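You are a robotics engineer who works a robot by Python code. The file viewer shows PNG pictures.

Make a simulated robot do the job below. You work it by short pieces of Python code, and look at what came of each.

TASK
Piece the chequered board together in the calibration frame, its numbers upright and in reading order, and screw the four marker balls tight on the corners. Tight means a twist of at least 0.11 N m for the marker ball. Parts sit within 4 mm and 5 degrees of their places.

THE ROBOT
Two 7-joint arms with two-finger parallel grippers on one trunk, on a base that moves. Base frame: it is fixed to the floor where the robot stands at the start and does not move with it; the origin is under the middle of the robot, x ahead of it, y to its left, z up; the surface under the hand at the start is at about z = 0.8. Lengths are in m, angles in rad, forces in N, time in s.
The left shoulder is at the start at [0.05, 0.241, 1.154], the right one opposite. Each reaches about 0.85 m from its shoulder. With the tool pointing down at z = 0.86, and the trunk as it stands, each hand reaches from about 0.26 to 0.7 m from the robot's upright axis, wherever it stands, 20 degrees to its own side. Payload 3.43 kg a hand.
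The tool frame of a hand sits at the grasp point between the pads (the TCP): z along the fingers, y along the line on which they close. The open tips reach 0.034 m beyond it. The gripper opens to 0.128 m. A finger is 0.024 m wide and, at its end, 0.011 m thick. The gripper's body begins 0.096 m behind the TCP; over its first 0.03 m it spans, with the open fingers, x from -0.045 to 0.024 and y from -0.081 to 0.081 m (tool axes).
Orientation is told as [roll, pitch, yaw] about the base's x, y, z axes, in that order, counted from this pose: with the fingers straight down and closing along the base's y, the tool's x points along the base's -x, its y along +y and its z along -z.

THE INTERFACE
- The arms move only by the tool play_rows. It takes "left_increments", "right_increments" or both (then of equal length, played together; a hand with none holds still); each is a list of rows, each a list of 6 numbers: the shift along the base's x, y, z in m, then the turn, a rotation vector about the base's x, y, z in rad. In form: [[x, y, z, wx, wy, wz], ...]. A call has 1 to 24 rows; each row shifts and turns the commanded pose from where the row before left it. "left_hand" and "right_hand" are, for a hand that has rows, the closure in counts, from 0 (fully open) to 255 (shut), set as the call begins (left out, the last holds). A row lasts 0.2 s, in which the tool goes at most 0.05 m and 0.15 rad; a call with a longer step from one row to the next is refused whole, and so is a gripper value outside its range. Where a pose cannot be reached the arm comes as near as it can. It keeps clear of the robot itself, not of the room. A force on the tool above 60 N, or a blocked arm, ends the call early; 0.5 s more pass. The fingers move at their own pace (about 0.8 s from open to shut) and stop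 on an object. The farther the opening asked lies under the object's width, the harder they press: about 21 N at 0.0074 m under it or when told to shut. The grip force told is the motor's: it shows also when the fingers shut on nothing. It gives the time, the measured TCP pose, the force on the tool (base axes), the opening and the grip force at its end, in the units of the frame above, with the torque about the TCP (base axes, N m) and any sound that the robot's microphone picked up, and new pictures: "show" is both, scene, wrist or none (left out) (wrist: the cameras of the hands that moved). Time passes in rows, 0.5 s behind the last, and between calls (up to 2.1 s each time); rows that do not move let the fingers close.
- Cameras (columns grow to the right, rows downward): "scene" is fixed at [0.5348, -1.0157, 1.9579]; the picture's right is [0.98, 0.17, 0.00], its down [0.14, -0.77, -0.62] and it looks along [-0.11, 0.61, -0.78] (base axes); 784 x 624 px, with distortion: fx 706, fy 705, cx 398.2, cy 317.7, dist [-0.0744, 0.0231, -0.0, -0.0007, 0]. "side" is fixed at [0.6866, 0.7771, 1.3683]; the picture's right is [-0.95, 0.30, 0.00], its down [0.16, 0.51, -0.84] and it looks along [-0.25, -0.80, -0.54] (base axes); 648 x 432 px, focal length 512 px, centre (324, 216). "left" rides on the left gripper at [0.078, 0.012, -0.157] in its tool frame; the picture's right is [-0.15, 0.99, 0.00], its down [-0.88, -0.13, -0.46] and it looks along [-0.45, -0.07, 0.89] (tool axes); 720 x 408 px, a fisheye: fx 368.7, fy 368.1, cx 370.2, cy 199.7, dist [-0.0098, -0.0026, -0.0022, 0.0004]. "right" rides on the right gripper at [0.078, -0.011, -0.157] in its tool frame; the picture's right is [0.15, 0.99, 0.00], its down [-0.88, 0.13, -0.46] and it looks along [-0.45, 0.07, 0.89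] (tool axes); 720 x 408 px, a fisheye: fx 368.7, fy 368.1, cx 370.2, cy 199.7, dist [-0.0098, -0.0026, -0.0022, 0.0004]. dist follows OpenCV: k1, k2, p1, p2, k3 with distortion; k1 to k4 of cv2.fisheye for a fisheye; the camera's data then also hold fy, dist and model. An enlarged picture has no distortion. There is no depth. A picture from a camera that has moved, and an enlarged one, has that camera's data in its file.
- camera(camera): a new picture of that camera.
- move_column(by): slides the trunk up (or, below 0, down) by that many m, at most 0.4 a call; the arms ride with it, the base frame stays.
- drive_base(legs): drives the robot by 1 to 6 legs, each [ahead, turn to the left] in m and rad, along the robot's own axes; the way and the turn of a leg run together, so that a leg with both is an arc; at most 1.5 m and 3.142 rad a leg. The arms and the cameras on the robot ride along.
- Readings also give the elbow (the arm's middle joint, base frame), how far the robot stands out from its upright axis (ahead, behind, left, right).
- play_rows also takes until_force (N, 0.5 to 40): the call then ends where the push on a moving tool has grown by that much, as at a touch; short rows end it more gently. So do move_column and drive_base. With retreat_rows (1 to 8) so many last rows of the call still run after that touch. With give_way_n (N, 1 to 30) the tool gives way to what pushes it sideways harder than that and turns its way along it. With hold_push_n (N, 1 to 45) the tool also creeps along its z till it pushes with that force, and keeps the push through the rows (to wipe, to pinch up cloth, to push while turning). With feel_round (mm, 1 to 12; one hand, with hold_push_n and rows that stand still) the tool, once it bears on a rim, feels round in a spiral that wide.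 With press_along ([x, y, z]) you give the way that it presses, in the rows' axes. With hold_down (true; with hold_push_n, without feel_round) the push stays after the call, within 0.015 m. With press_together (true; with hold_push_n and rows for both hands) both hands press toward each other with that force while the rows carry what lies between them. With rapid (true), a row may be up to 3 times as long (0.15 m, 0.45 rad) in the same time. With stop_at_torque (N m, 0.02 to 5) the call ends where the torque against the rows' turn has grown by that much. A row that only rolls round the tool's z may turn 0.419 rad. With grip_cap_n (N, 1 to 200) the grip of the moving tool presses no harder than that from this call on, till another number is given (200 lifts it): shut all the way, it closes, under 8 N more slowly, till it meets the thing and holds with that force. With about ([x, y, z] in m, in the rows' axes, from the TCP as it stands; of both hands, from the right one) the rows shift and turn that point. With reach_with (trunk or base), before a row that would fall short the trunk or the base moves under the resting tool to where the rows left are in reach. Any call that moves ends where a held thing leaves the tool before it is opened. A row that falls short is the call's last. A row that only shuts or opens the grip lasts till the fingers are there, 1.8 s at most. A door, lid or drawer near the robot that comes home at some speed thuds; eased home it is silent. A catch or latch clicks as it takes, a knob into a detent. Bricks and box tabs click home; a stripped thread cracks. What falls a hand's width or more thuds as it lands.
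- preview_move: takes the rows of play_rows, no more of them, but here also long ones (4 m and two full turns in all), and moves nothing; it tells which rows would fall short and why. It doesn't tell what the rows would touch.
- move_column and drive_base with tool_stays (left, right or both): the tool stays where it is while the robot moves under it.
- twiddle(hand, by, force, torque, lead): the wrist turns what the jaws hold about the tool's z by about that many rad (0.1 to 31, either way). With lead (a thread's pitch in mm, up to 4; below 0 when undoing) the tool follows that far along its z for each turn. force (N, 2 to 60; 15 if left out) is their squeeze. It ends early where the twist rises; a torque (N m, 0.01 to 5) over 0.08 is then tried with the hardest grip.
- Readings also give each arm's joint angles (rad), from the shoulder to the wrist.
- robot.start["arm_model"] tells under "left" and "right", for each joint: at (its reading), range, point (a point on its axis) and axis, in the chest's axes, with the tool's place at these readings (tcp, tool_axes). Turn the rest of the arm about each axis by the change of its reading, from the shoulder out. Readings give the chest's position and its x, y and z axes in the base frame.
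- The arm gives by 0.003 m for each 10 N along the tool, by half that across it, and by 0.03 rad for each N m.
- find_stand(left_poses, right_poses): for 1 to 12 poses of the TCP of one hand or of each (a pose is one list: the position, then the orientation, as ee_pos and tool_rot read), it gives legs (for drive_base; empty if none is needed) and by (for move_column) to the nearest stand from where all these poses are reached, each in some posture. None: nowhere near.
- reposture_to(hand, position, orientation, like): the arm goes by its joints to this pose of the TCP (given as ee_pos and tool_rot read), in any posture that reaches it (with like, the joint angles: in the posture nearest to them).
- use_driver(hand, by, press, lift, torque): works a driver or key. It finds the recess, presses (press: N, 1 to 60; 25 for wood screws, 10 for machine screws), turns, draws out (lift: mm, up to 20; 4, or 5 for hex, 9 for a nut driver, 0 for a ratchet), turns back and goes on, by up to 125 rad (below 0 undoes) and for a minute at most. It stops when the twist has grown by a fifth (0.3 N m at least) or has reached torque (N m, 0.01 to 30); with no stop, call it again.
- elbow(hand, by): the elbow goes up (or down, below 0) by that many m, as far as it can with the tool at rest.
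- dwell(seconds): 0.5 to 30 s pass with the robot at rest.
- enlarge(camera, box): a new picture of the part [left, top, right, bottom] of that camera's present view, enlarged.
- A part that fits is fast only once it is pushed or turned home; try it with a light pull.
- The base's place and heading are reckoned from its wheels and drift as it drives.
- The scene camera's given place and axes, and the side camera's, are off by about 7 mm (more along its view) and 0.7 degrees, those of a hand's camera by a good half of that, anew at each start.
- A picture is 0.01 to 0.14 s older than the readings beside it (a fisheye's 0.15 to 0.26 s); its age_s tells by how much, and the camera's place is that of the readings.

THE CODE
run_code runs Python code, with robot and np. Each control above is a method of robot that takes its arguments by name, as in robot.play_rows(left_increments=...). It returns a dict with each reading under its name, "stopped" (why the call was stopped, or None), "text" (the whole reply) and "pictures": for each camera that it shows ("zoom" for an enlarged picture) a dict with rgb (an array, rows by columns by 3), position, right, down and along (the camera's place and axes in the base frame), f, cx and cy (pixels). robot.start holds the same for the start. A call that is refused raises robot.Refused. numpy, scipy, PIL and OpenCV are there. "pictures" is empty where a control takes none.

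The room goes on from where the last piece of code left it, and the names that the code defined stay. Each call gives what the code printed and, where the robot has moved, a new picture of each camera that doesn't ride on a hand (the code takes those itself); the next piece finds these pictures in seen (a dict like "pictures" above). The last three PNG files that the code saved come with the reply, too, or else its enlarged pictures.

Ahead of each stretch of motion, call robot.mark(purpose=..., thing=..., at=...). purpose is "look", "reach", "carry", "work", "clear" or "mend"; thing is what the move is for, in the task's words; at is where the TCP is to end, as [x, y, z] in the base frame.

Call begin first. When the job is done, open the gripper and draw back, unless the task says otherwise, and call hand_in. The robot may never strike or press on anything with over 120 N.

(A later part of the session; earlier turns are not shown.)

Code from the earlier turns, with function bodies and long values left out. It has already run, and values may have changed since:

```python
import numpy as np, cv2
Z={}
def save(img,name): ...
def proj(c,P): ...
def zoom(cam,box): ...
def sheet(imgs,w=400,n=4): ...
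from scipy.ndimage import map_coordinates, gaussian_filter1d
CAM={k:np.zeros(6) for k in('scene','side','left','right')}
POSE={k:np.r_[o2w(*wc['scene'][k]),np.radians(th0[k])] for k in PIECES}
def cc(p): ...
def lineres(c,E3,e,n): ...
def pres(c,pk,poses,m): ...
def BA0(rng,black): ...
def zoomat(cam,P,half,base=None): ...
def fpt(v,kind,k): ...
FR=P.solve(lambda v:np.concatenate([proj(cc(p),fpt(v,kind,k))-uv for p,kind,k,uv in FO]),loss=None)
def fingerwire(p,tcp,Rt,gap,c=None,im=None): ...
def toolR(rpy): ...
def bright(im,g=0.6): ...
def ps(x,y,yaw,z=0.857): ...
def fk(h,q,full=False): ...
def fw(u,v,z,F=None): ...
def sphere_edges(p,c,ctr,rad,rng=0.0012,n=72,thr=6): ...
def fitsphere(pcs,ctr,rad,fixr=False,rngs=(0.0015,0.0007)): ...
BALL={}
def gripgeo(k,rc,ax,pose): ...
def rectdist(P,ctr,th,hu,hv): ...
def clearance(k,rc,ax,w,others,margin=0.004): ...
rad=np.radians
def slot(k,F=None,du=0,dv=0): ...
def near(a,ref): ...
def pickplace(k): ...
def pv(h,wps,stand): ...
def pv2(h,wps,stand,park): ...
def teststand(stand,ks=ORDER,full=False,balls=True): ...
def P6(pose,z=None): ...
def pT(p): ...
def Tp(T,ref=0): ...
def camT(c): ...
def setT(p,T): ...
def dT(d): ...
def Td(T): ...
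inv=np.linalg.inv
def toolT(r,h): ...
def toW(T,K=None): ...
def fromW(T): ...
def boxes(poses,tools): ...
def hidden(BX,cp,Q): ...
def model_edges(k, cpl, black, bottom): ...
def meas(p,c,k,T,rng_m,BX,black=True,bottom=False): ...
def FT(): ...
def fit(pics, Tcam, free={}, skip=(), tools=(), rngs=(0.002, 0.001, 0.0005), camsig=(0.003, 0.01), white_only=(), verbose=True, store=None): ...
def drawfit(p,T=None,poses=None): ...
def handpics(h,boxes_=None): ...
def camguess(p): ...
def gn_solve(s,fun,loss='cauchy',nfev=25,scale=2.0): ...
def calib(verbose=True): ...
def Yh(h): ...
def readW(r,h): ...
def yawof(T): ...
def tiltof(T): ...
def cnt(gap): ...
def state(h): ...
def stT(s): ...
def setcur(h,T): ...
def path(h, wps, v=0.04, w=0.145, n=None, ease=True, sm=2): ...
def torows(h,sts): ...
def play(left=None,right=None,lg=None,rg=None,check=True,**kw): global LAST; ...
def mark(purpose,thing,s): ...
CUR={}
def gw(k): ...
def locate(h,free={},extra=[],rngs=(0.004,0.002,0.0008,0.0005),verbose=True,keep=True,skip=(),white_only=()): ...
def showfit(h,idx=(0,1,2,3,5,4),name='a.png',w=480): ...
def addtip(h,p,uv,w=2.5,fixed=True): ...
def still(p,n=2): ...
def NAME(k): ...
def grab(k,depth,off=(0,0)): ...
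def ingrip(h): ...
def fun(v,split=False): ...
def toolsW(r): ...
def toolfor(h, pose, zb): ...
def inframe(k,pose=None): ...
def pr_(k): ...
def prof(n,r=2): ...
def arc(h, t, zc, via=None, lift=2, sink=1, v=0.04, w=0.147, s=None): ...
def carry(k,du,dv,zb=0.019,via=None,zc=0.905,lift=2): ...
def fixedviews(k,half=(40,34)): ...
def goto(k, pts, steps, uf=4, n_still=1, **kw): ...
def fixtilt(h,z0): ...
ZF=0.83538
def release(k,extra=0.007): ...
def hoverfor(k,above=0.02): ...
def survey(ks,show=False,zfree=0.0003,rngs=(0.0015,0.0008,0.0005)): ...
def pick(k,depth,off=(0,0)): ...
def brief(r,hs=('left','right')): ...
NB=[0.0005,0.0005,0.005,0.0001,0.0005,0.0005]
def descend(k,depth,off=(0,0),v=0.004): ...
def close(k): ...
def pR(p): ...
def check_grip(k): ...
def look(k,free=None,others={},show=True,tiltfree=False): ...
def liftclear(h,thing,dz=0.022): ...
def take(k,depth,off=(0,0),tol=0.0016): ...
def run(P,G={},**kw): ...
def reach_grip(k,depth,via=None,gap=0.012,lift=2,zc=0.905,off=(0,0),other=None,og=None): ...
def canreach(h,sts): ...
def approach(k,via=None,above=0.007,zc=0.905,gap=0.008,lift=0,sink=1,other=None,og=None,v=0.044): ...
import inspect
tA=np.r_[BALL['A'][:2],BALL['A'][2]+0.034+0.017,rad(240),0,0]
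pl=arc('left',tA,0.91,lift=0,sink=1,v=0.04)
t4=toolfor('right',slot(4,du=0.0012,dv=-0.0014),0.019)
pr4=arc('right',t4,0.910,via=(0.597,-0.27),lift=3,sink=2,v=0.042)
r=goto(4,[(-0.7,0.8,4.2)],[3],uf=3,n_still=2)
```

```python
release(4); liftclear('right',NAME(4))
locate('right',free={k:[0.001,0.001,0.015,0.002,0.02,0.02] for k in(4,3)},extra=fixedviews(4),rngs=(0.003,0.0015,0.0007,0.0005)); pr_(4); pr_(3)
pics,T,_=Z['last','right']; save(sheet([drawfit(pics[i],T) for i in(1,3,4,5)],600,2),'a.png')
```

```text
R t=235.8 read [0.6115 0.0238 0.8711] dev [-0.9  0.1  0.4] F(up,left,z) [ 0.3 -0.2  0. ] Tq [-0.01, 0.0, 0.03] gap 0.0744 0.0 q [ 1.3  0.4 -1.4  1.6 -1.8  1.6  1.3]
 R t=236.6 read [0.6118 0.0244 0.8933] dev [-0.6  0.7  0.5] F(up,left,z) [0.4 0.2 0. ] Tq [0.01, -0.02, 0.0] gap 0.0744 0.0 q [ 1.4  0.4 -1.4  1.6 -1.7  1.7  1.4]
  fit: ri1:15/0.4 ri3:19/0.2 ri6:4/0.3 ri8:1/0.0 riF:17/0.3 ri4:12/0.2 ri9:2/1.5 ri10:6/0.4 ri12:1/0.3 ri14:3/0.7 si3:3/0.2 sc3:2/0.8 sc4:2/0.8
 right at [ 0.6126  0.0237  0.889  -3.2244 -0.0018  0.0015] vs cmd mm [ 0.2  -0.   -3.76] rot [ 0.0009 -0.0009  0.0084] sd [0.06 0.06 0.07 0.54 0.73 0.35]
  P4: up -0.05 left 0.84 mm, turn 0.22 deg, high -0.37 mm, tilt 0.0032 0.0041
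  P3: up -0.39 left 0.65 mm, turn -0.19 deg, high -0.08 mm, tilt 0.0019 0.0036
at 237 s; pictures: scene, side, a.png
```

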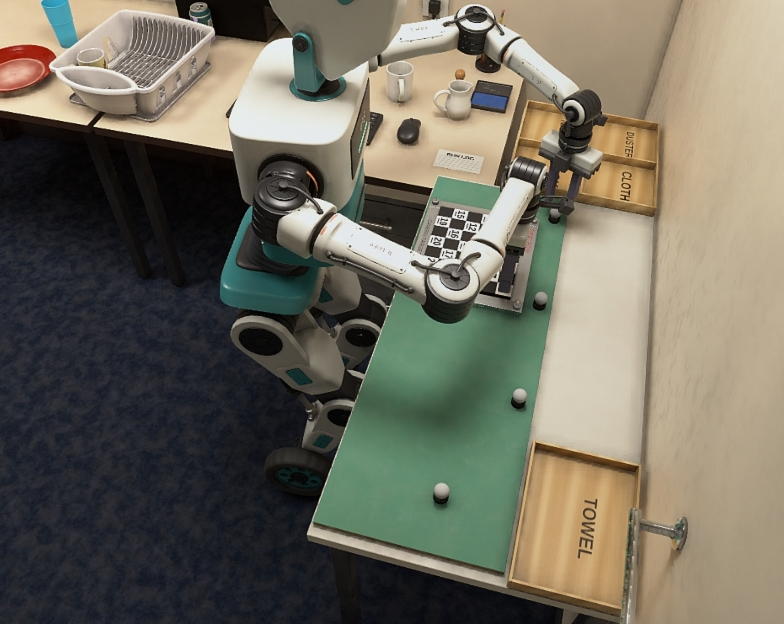

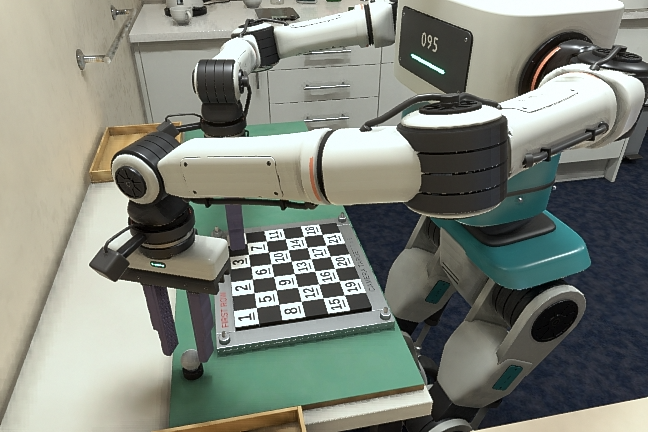

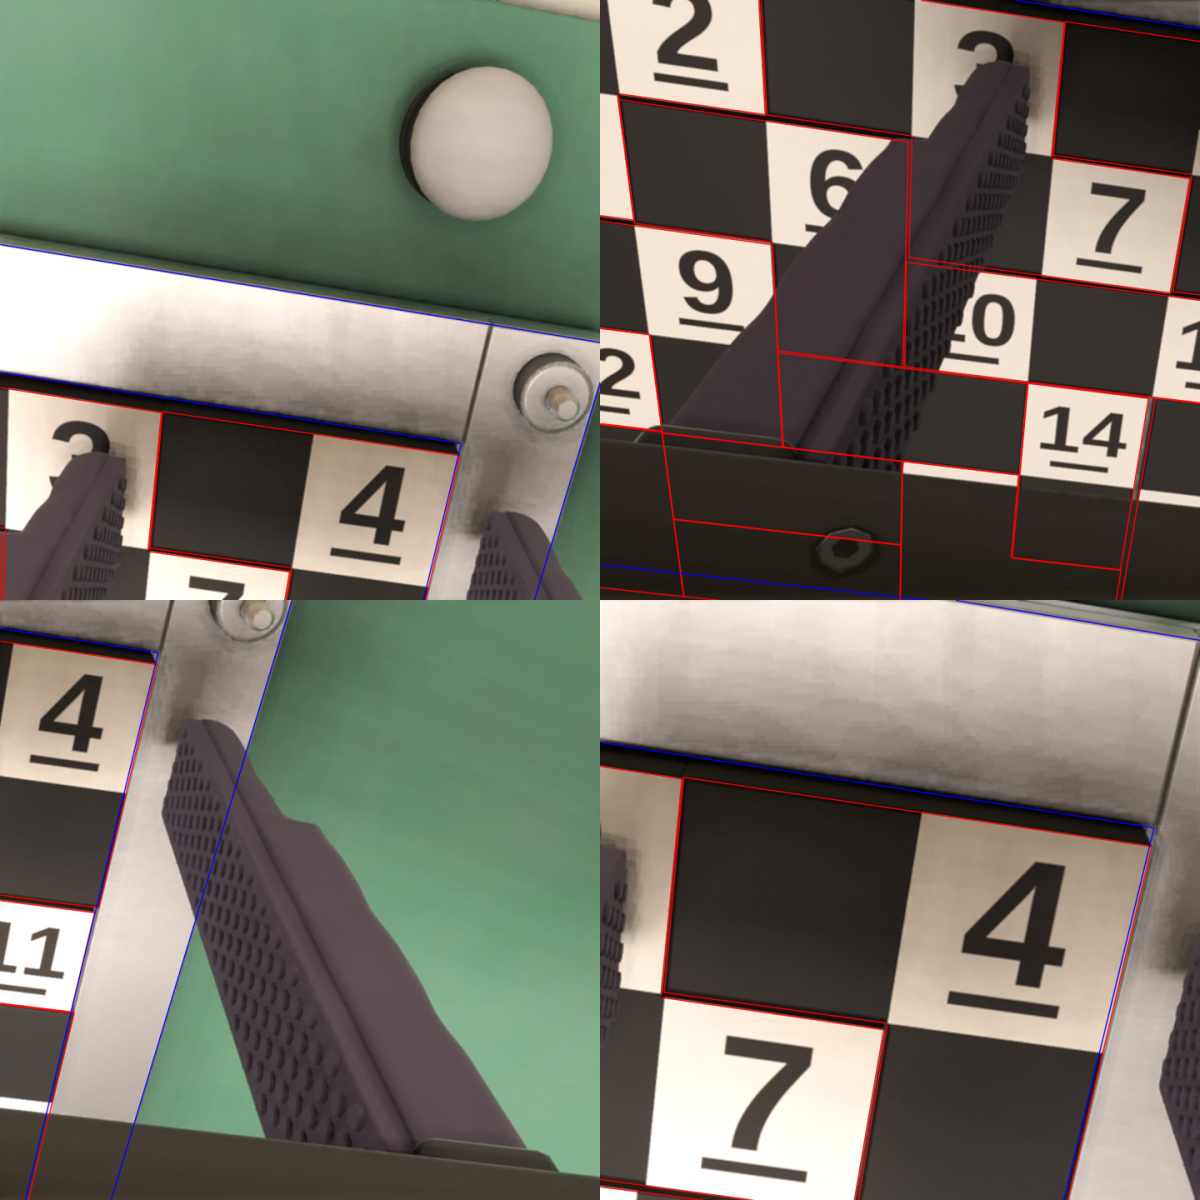

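```python
for k in (3,4): POSE[k]=np.r_[POSE[k][:3],ZF,0,0]
T=CUR['right'].copy(); T[2,3]=0.8928; setcur('right',T); print(state('right'))
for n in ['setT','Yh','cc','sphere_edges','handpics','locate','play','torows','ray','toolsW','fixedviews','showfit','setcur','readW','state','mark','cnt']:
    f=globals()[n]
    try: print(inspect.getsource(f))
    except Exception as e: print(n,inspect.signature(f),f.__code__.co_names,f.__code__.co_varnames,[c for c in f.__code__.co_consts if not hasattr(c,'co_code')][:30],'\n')
```

```text
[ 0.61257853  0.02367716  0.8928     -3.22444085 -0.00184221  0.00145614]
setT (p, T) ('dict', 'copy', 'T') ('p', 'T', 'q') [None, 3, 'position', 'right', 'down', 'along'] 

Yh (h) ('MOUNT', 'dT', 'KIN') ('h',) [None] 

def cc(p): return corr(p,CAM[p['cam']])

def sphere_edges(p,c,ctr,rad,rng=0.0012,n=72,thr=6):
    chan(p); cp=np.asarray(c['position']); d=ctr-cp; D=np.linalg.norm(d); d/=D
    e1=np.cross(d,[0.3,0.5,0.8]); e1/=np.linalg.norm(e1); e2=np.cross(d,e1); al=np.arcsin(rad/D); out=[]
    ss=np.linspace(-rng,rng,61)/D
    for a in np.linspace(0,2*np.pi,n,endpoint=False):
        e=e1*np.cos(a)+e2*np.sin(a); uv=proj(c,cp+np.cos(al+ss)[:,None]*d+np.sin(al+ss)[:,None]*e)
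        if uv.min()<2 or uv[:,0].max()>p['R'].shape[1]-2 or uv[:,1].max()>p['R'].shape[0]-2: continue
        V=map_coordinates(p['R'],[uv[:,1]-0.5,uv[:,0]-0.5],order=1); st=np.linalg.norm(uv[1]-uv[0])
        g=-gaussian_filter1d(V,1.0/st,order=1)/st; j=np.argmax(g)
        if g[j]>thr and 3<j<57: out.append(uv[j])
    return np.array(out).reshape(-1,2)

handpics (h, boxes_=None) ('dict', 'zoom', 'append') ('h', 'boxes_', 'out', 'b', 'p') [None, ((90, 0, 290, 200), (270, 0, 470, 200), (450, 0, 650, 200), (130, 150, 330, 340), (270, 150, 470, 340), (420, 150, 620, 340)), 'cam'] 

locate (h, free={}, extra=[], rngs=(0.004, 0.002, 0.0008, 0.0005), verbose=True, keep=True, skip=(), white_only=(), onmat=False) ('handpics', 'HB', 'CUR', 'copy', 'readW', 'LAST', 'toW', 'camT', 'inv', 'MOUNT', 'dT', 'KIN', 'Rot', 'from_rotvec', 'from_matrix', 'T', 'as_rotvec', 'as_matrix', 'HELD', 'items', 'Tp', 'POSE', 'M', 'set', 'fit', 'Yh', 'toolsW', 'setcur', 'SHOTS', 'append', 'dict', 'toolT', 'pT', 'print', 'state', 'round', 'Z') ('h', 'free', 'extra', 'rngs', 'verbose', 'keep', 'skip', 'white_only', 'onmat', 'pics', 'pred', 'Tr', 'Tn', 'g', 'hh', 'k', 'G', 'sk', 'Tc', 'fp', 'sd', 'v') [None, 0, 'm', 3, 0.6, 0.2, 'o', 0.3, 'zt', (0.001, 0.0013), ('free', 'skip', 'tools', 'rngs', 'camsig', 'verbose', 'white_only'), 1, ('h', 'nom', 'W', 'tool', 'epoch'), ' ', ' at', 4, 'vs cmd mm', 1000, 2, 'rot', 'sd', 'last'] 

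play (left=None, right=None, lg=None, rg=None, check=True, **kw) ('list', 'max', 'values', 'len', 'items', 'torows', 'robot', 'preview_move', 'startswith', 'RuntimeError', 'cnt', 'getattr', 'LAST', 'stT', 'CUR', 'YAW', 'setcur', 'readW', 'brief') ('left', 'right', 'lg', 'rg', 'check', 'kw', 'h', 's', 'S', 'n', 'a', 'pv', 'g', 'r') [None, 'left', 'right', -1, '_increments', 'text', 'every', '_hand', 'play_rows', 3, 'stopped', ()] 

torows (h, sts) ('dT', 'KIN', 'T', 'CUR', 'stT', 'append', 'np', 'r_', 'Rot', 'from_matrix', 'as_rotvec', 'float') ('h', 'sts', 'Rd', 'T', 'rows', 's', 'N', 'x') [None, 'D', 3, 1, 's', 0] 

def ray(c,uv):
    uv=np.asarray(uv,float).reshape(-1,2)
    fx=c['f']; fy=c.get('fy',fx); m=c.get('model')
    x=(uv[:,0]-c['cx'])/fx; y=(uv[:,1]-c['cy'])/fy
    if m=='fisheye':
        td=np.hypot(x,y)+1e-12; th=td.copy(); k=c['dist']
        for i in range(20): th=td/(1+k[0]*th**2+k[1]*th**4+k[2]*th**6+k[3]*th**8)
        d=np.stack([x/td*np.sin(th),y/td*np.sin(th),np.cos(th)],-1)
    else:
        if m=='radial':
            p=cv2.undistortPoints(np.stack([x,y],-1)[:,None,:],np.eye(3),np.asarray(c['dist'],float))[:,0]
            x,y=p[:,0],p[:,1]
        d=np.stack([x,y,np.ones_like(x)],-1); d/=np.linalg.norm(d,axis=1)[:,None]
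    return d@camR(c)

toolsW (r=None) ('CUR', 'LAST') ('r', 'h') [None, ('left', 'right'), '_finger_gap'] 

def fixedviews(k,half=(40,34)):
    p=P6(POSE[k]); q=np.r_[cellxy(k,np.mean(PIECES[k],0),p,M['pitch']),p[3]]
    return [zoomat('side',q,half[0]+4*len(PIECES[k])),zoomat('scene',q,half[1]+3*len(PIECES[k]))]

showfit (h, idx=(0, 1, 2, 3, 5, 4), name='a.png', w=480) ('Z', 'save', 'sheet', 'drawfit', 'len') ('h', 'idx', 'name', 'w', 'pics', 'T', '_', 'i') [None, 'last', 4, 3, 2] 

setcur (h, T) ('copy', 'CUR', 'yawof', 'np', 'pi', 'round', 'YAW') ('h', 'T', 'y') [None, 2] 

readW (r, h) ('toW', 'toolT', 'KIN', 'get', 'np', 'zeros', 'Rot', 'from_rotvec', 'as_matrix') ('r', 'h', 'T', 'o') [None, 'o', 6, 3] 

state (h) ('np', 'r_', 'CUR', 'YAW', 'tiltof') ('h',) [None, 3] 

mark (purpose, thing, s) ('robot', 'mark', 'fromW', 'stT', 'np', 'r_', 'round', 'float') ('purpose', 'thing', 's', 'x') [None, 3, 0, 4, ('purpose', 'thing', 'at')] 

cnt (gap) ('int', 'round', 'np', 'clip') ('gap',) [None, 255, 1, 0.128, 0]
at 237 s; pictures: none, as the robot has not moved
```

```python
RB=0.0135
def sphere_edges2(p,c,ctr,rad_,rng,n=96,thr=3):
    # bright ball against anything darker; edges on the red channel
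    return sphere_edges(p,c,ctr,rad_,rng,n,thr)
def handball(h,guess,box=None,fixr=True):
    # ball centre in W from the hand camera (pose CUR), known radius
    if box is None: box=(290,140,450,300)
    p=dict(zoom(h,box)); p['cam']=h; q=setT(p,CUR[h]@Yh(h)); c=cc(q) if False else q
    return p,q
p,q=handball('left',BALL['A'])
print(q.keys()); print(CAM['left'] if 'left' in CAM else None)
c=q; print(proj(c,BALL['A']))
ctr,rr,res,n=fitsphere([(p,c)],BALL['A'].copy(),RB,fixr=True,rngs=(0.004,0.0015,0.0007)); print(ctr,rr,res,n,(ctr-BALL['A'])*1000)
def drawball(p,c,ctr,r=RB,col=(255,0,0),im=None):
    im=p['rgb'].copy() if im is None else im; cp=np.asarray(c['position']); d=ctr-cp; D=np.linalg.norm(d); d/=D
    e1=np.cross(d,[0.3,0.5,0.8]); e1/=np.linalg.norm(e1); e2=np.cross(d,e1); al=np.arcsin(r/D); a=np.linspace(0,2*np.pi,90)[:,None]
    uv=proj(c,cp+np.cos(al)*d+np.sin(al)*(e1*np.cos(a)+e2*np.sin(a)))
    cv2.polylines(im,[((uv-0.5)*16).astype(np.int32)],True,col,1,cv2.LINE_AA,4); return im
full=robot.camera(camera='left')['pictures']['left']['rgb']
save(sheet([drawball(p,c,ctr),full],800,2),'a.png')
print('in tool',(inv(CUR['left'])@np.r_[ctr,1])[:3]*1000, state('left'))
```

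```text
dict_keys(['position', 'right', 'down', 'along', 'f', 'cx', 'cy', 'age_s', 'rgb', 'cam'])
[ 0.0005739   0.00172584  0.0010707  -0.00136383 -0.00559963 -0.00182877]
[377.38045324  97.41776501]
[0.71251085 0.26954299 0.83930052] 0.013499998390011368 0.021172256366288302 [65] [-0.82058668 -1.69595934  1.04717433]
in tool [-1.87903721  0.13733076 49.95282567] [0.71333143 0.27123895 0.88925335 4.1887902  0.         0.        ]
at 237 s; pictures: a.png
```

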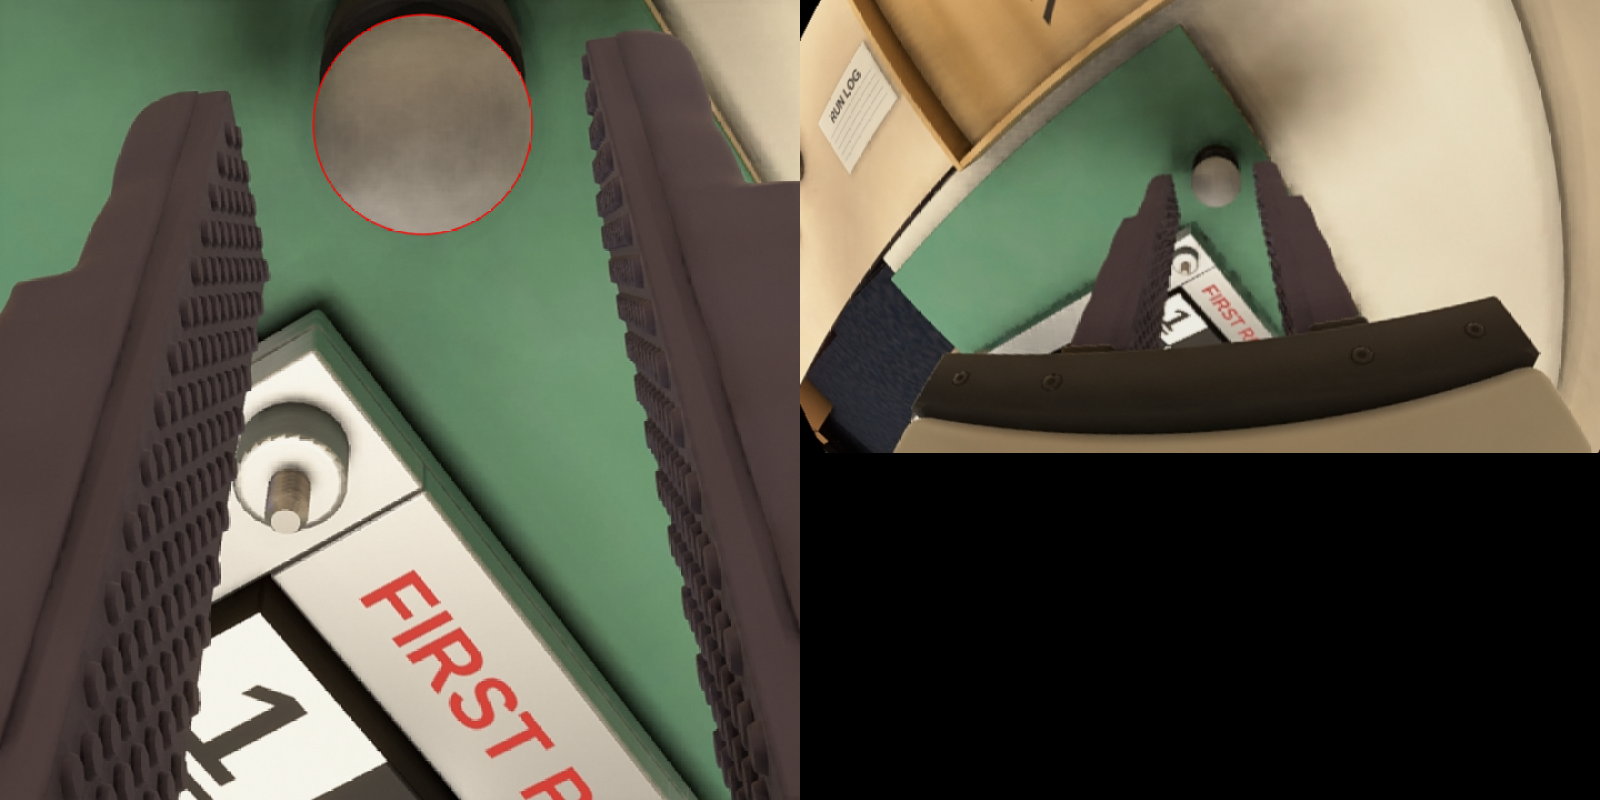

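```python
BT={}
def ballin(h,guess,show=True,rngs=(0.004,0.0015,0.0007),box=(290,110,460,280)):
    # ball centre in the tool's frame, by the hand camera alone
    p=dict(zoom(h,box)); p['cam']=h; c=setT(p,Yh(h))
    ctr,rr,res,n=fitsphere([(p,c)],np.array(guess,float),RB,fixr=True,rngs=rngs)
    print(f'  ball in {h} tool: {(ctr*1000).round(2)} res {res:.3f} n {n}'); Z['ballpic']=drawball(p,c,ctr)
    if show: save(Z['ballpic'],'a.png')
    return ctr
def anchor(h,b,q):
    # shift CUR so that the seen ball is at its known place
    T=CUR[h].copy(); d=BALL[b]-(T@np.r_[q,1])[:3]; T[:3,3]+=d; setcur(h,T); print('  anchor shift',(d*1000).round(2))
def guessin(h,P): return (inv(CUR[h])@np.r_[P,1])[:3]
GD=0.026
def ontoball(h,b,n=5):
    s=state(h); t=np.r_[BALL[b][:2],BALL[b][2]+GD,s[3],0,0]; mark('reach','marker ball',t); p=[]
    for i in range(n):
        q=s+(t-s)*min(1,(i+1)/max(1,n-2)); q[2]=s[2]+(t[2]-s[2])*[0.12,0.38,0.66,0.88,1][i] if n==5 else s[2]+(t[2]-s[2])*(i+1)/n; p.append(q)
    return play(**{h:still(p,2)},check=True)
q=ballin('left',guessin('left',BALL['A']),show=False); anchor('left','A',q)
ontoball('left','A')
q=ballin('left',[0,0,GD])
```

```text
ball in left tool: [-1.98  0.05 50.31] res 0.023 n [65]
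  anchor shift [ 0.94  1.75 -0.69]
 L t=238.1 read [0.7146 0.272  0.865 ] dev [1.3 0.7 0.8] F(up,left,z) [ 0.1  0.1 -0.6] Tq [0.0, -0.04, 0.0] gap 0.0389 0.1 q [ 1.6  0.5 -1.9  1.2 -1.4  1.3  1.7]
  ball in left tool: [ 0.13 -0.33 26.66] res 0.019 n [42]
at 238 s; pictures: scene, side, a.png
```

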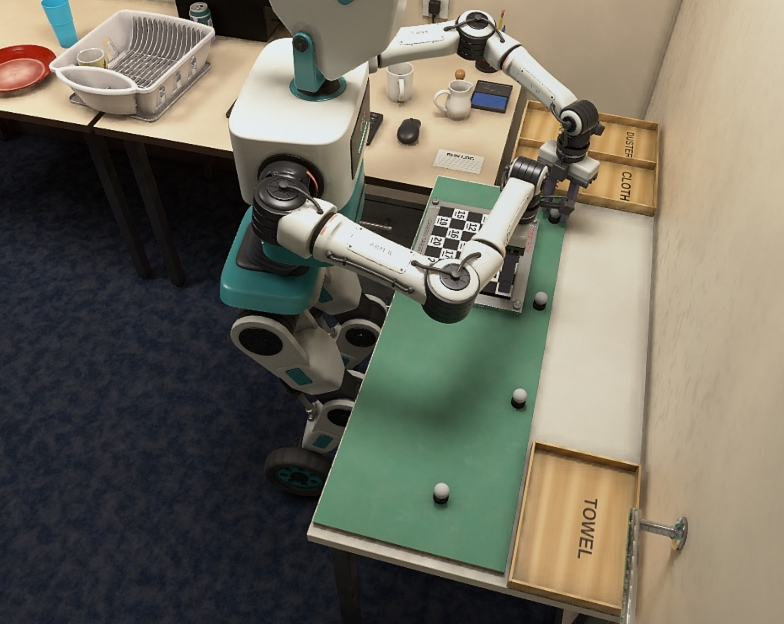

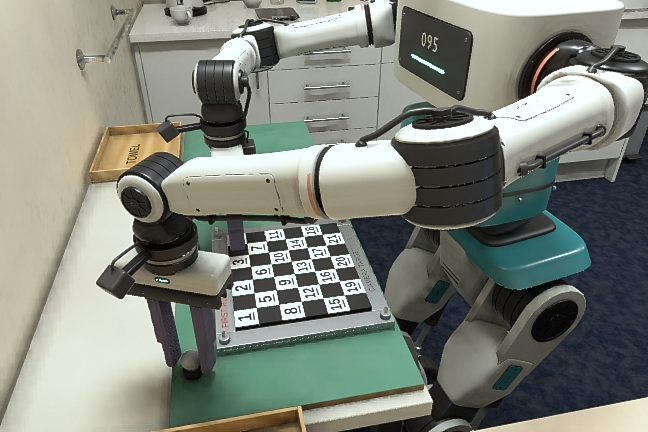

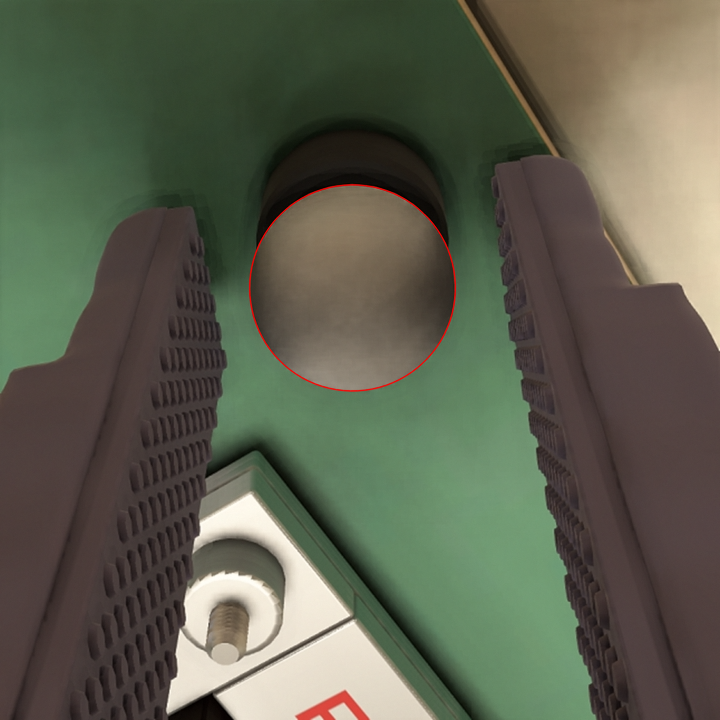

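```python
def gripball(h,b):
    s=state(h); r=play(**{h:[s,s],h[0]+'g':0.017},check=False)
    BT[h]=ballin(h,[0,0,GD],rngs=(0.002,0.001,0.0006)); return r
anchor('left','A',q)
r=gripball('left','A')
tB=np.r_[BALL['B'][:2],BALL['B'][2]+0.034+0.017,rad(-30),0,0]
prB=arc('right',tB,0.91,lift=0,sink=1,v=0.04); print(len(prB),canreach('right',prB)[:200])
```

```text
anchor shift [ 0.22 -0.28  0.66]
 L t=239.1 read [0.7146 0.272  0.8649] dev [1.1 1.  0. ] F(up,left,z) [ 0.6  0.1 -0.6] Tq [0.01, -0.01, -0.01] gap 0.0251 17.6 q [ 1.6  0.5 -1.9  1.2 -1.4  1.3  1.7]
  ball in left tool: [-0.25  0.01 26.35] res 0.021 n [45]
21 every row is in reach
at 239 s; pictures: scene, side, a.png
```

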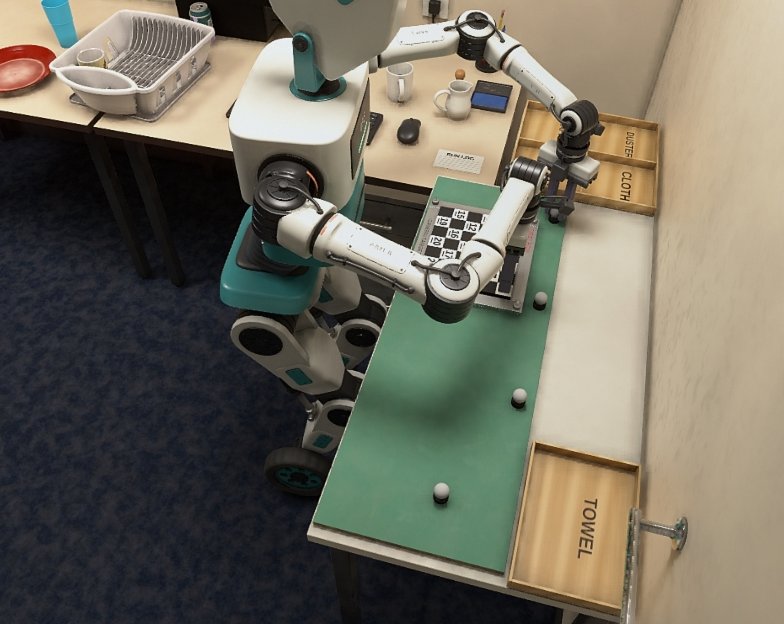

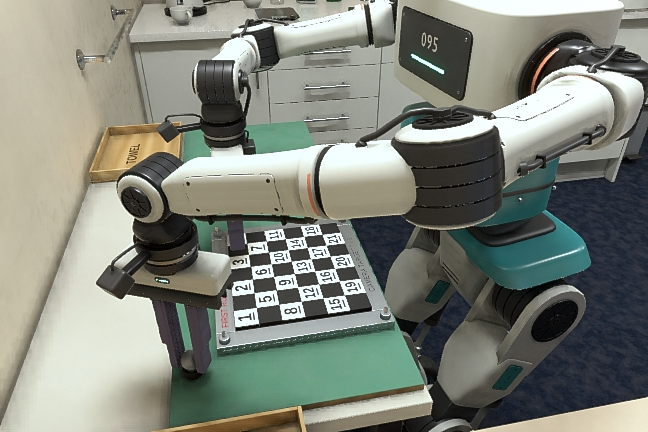

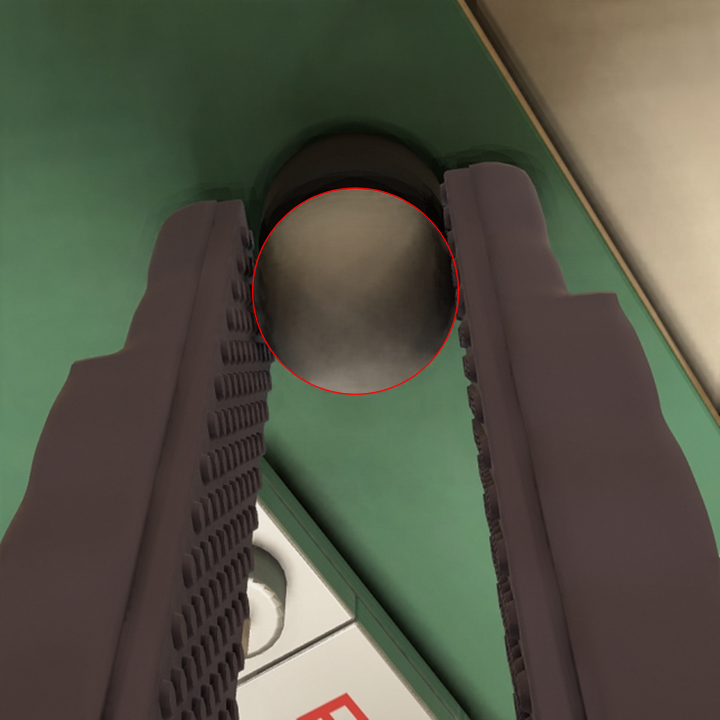

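```python
def overstud(h,k,yaw,zc):
    # tool state with the held ball's centre at height zc over stud k
    P=fpt(FR,'stud',k); t=np.r_[0,0,0,yaw,0,0]; R=stT(t)[:3,:3]
    t[:3]=np.r_[P[:2],zc]-R@BT[h]; return t
def liftcarry(h,t,zc,via=None,v=0.03,sink=0):
    s=state(h); up=[s+[0,0,dz,0,0,0] for dz in(0.003,0.010)]
    a=arc(h,t,zc,via=via,lift=0,sink=sink,v=v,s=up[-1]+[0,0,0.012,0,0,0])
    return up+[up[-1]+[0,0,0.012,0,0,0]]+a
t=overstud('left','FL',rad(265),0.8735); pl=liftcarry('left',t,t[2],v=0.012)
for x in pl: print(x.round(4))
mark('carry','marker ball',t); BALLHOME={b:v.copy() for b,v in BALL.items()}
r=run({'left':still(pl,3),'right':still(prB,2)},{'right':0.039}); print(r['stopped'])
BT['left']=ballin('left',BT['left'],rngs=(0.002,0.001,0.0006),show=False); BALL['A']=(CUR['left']@np.r_[BT['left'],1])[:3]
ps=zoomat('side',fpt(FR,'stud','FL')+[0.012,0,0.008],34)
save(sheet([Z['ballpic'],ps['rgb']],900,2),'a.png')
```

```text
[0.7135 0.271  0.8679 4.1888 0.     0.    ]
[0.7135 0.271  0.8749 4.1888 0.     0.    ]
[0.7135 0.271  0.8869 4.1888 0.     0.    ]
[0.7103 0.2689 0.8929 4.2179 0.     0.    ]
[0.7039 0.2648 0.8998 4.2761 0.     0.    ]
[0.6942 0.2587 0.8998 4.3633 0.     0.    ]
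[0.6845 0.2526 0.8998 4.4506 0.     0.    ]
[0.6749 0.2465 0.8998 4.5379 0.     0.    ]
[0.6684 0.2424 0.8998 4.596  0.     0.    ]
[0.6652 0.2404 0.8998 4.6251 0.     0.    ]
 L t=243.8 read [0.6637 0.2382 0.8995] dev [-1.5 -2.2 -0.3] F(up,left,z) [-0.3  0.1  0.1] Tq [0.02, 0.01, -0.01] gap 0.0251 17.8 q [ 1.7  0.5 -1.9  1.5 -1.4  1.4  2.4]
 R t=243.8 read [ 0.6885 -0.0039  0.8885] dev [-1.1  2.  -0.8] F(up,left,z) [-0.3 -0.3  0.1] Tq [0.0, 0.03, 0.0] gap 0.0393 0.0 q [ 1.5  0.3 -1.5  1.3 -1.7  1.6 -1.6]
None
  ball in left tool: [ 0.72  0.09 23.6 ] res 0.042 n [36]
at 244 s; pictures: scene, side, a.png
```

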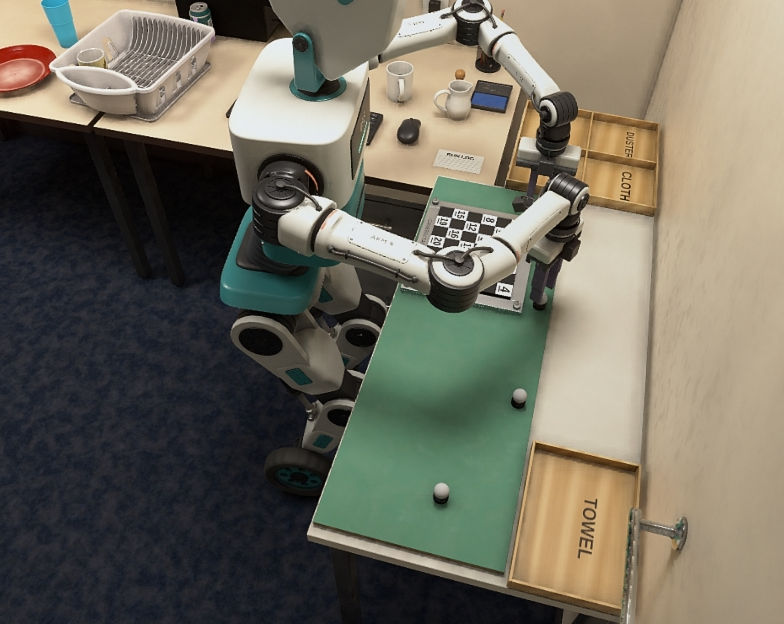

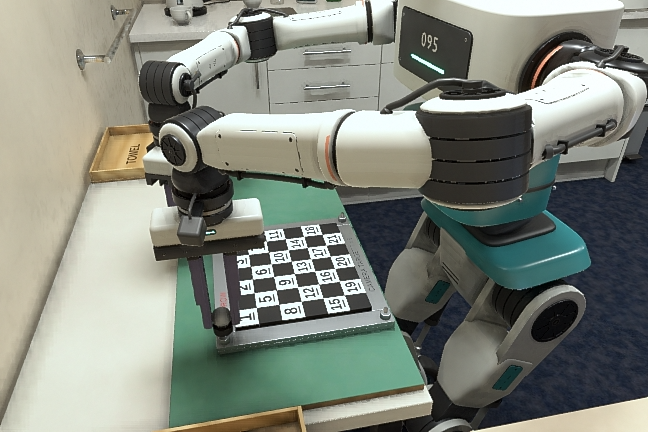

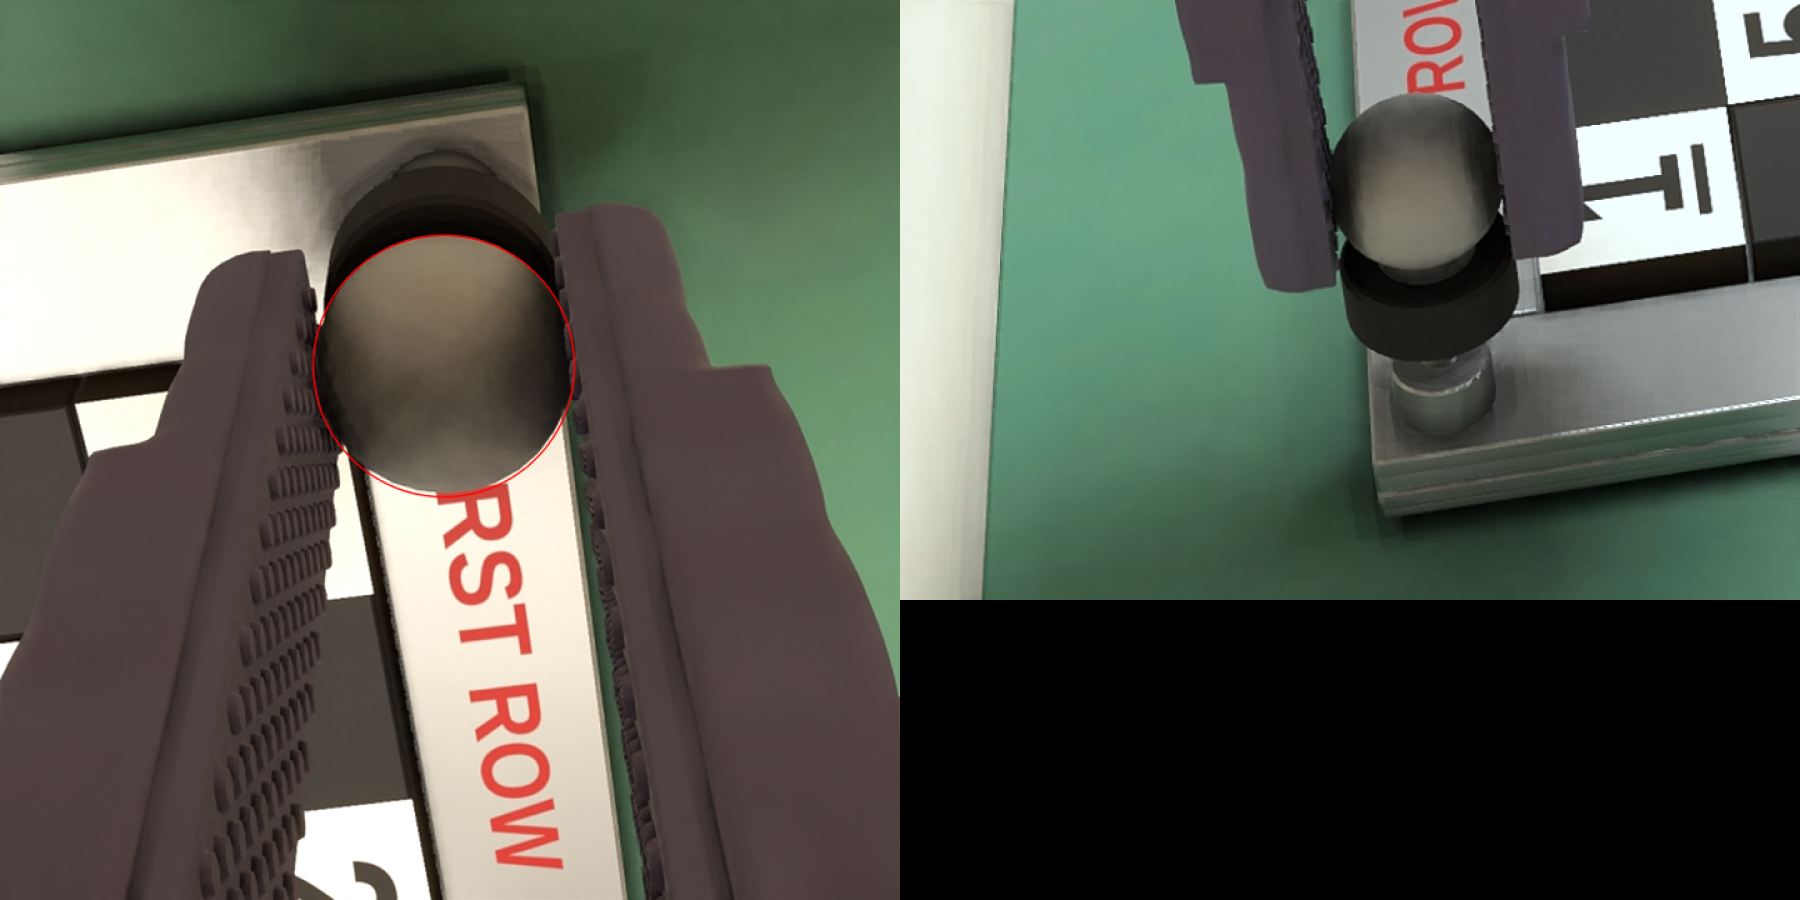

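```python
def sphere_edges(p,c,ctr,rad,rng=0.0012,n=96,thr=5):
    # strongest colour edge of either sign near the expected outline
    I=p['rgb'].astype(float); cp=np.asarray(c['position']); d=ctr-cp; D=np.linalg.norm(d); d/=D
    e1=np.cross(d,[0.3,0.5,0.8]); e1/=np.linalg.norm(e1); e2=np.cross(d,e1); al=np.arcsin(rad/D); out=[]
    ss=np.linspace(-rng,rng,61)/D
    for a in np.linspace(0,2*np.pi,n,endpoint=False):
        e=e1*np.cos(a)+e2*np.sin(a); uv=proj(c,cp+np.cos(al+ss)[:,None]*d+np.sin(al+ss)[:,None]*e)
        if uv.min()<2 or uv[:,0].max()>I.shape[1]-2 or uv[:,1].max()>I.shape[0]-2: continue
        st=np.linalg.norm(uv[1]-uv[0])
        g=np.sqrt(sum((gaussian_filter1d(map_coordinates(I[...,ch],[uv[:,1]-0.5,uv[:,0]-0.5],order=1),1.0/st,order=1)/st)**2 for ch in range(3))/3); j=np.argmax(g)
        if g[j]>thr and 3<j<57: out.append(uv[j])
    return np.array(out).reshape(-1,2)
q=ballin('left',[-0.00025,0,0.02635],rngs=(0.001,0.0006),show=False)
BT['left']=np.array([-0.00025,0.00001,0.02635])
locate('left',rngs=(0.004,0.002,0.0008,0.0005))
Pb=(CUR['left']@np.r_[BT['left'],1])[:3]; BALL['A']=Pb; S=fpt(FR,'stud','FL'); print('ball',Pb,'off stud mm',((Pb-S)*1000).round(2))
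ps=zoomat('side',S+[0,0,0.012],30); c=cc(ps)
ctr,rr,res,n=fitsphere([(ps,c)],Pb.copy(),RB,fixr=True,rngs=(0.001,0.0006)); print('side',((ctr-Pb)*1000).round(2),res,n)
def circ(im,c,P,r,col,R=np.eye(3)):
    a=np.linspace(0,2*np.pi,90)[:,None]; uv=proj(c,P+r*(np.cos(a)*R[:,0]+np.sin(a)*R[:,1]))
    cv2.polylines(im,[((uv-0.5)*16).astype(np.int32)],True,col,1,cv2.LINE_AA,4); return im
im=drawball(ps,c,Pb); circ(im,c,Pb-[0,0,0.02615],0.0138,(255,255,0)); circ(im,c,Pb-[0,0,0.0165],0.0138,(255,255,0)); circ(im,c,S,0.003,(0,255,255)); circ(im,c,np.r_[S[:2],0.8268],0.008,(0,255,255));circ(im,c,np.r_[S[:2],0.835],0.008,(0,255,255))
pics,T,_=Z['last','left']
save(sheet([im,Z['ballpic']]+[drawfit(pics[i],T) for i in(0,1,3,5)],640,3),'a.png')
```

```text
ball in left tool: [-0.21 -0.03 26.25] res 0.037 n [90]
  fit: le8:5/0.2 leF:12/0.5 le1:3/0.2 le9:1/1.7 le12:6/0.3 le16:3/0.1 le19:1/0.4
 left at [ 0.6649  0.2397  0.8998  4.6231 -0.0009 -0.0001] vs cmd mm [-0.29 -0.7  -0.02] rot [-0.0009 -0.0001 -0.002 ] sd [0.13 0.09 0.23 0.71 0.96 0.53]
ball [0.66490341 0.23943133 0.87348086] off stud mm [-0.29 -0.72 28.47]
side [-0.02 -0.95 -0.72] 0.045128860213965345 [89]
at 244 s; pictures: a.png
```

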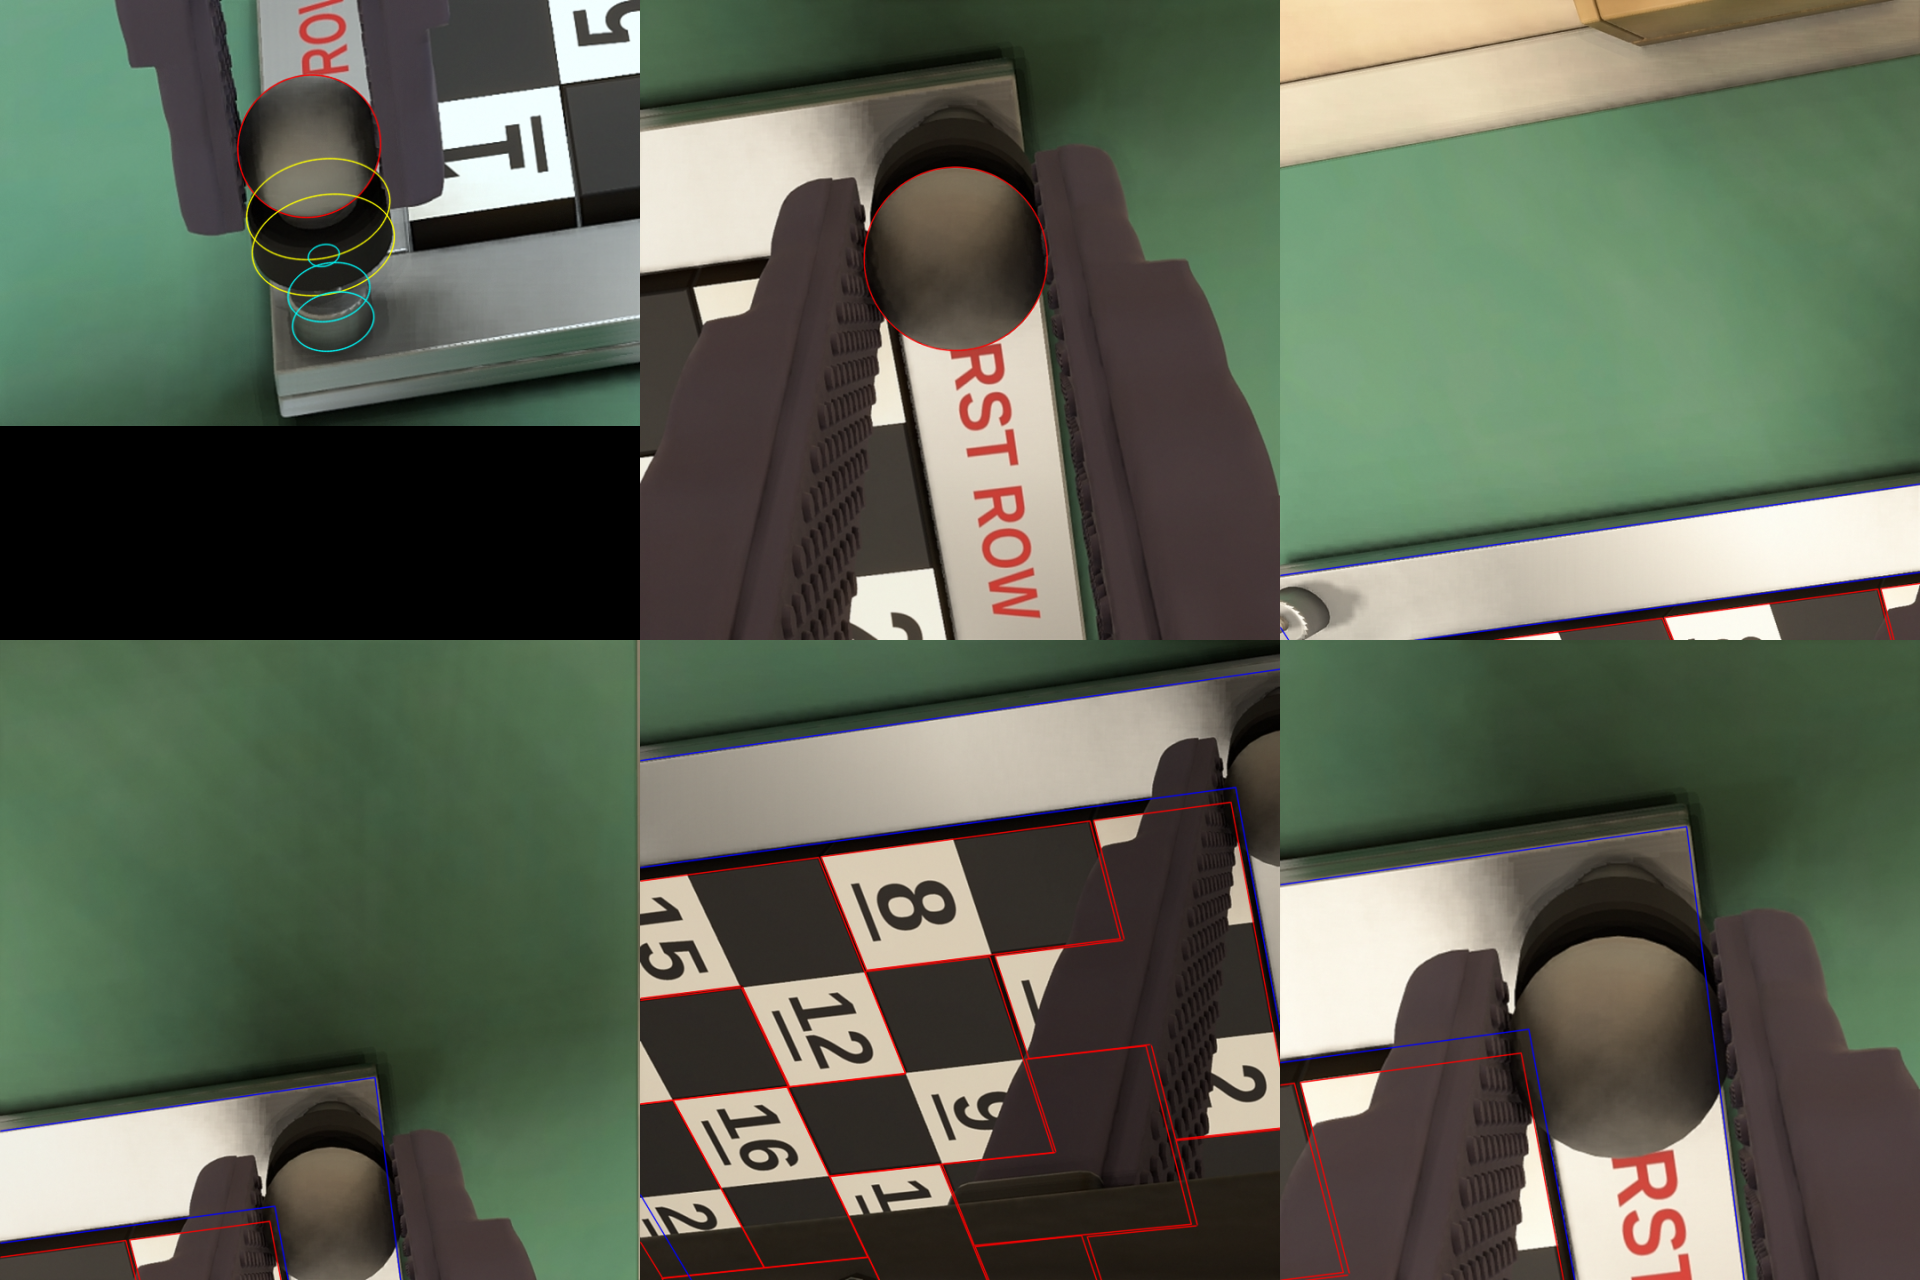

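```python
HB0=0.02615
def markerat(h,k,show=True,verbose=False):
    locate(h,rngs=(0.003,0.0015,0.0007,0.0005),verbose=verbose)
    Pb=(CUR[h]@np.r_[BT[h],1])[:3]; S=fpt(FR,'stud',k); d=Pb-S; d[2]-=HB0
    print(f'  marker vs stud {k}: xy {(d[:2]*1000).round(2)} foot {d[2]*1000:.2f} mm over the stud top; tilt {state(h)[4:].round(4)}'); return Pb
def seat(h,k,down=0.008,step=0.0012,uf=3):
    s=state(h); S=fpt(FR,'stud',k); z0=(CUR[h]@np.r_[BT[h],1])[2]; z1=S[2]+HB0-down; n=int(np.ceil((z0-z1)/step))
    p=[overstud(h,k,s[3],z0+(z1-z0)*(i+1)/n) for i in range(n)]; mark('carry','marker ball',p[-1])
    return play(**{h:still(p,0)},until_force=uf)
r=seat('left','FL',down=0.005); print(r['text'][:600])
BALL['A']=markerat('left','FL')
q=ballin('left',BT['left'],rngs=(0.002,0.001,0.0006),show=False)
ps=zoomat('side',fpt(FR,'stud','FL')+[0,0,0.008],26)
save(sheet([Z['ballpic'],ps['rgb']],900,2),'a.png')
```

```text
L t=245.5 read [0.6661 0.2416 0.8923] dev [ 0.8  1.2 -0.2] F(up,left,z) [-0.2 -0.3 -0.8] Tq [0.03, -0.02, -0.02] gap 0.0251 18.2 q [ 1.7  0.5 -1.9  1.5 -1.4  1.4  2.4]
time_s: 245.5
left_ee_pos: [0.6634, 0.2382, 0.891]
left_tool_rot: [-0.003, 0.001, -1.662]
left_ft_force: [-0.2, -0.3, -0.8]
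left_wrist_torque: [0.03, -0.02, -0.02]
left_finger_gap: 0.0251
left_finger_force: 18.2
left_joint angles: [1.703, 0.522, -1.862, 1.471, -1.429, 1.361, 2.358]
left_elbow: [0.4598, 0.4536, 1.1869]
right_ee_pos: [0.6859, -0.0065, 0.8881]
right_tool_rot: [0.0, 0.001, -0.525]
right_ft_force: [0.0, 0.3, 0.3]
right_wrist_torque: [0.0, -0.01, 0.0]
right_finger_gap: 0.0393
right_finger_force: 0.0
right_joint angles: [1.454, 0.339, -1.494, 1.312, -1.684, 1.578, -1.606]
right_elbow
 left at [ 0.6655  0.2407  0.8938  4.6228 -0.0007  0.0005] vs cmd mm [0.28 0.35 1.32] rot [-0.0007  0.0005 -0.0003] sd [0.13 0.1  0.23 0.72 0.96 0.55]
  marker vs stud FL: xy [0.27 0.33] foot -3.68 mm over the stud top; tilt [-0.0007  0.0005]
  ball in left tool: [-0.13 -0.03 26.03] res 0.045 n [92]
at 245 s; pictures: scene, side, a.png
```

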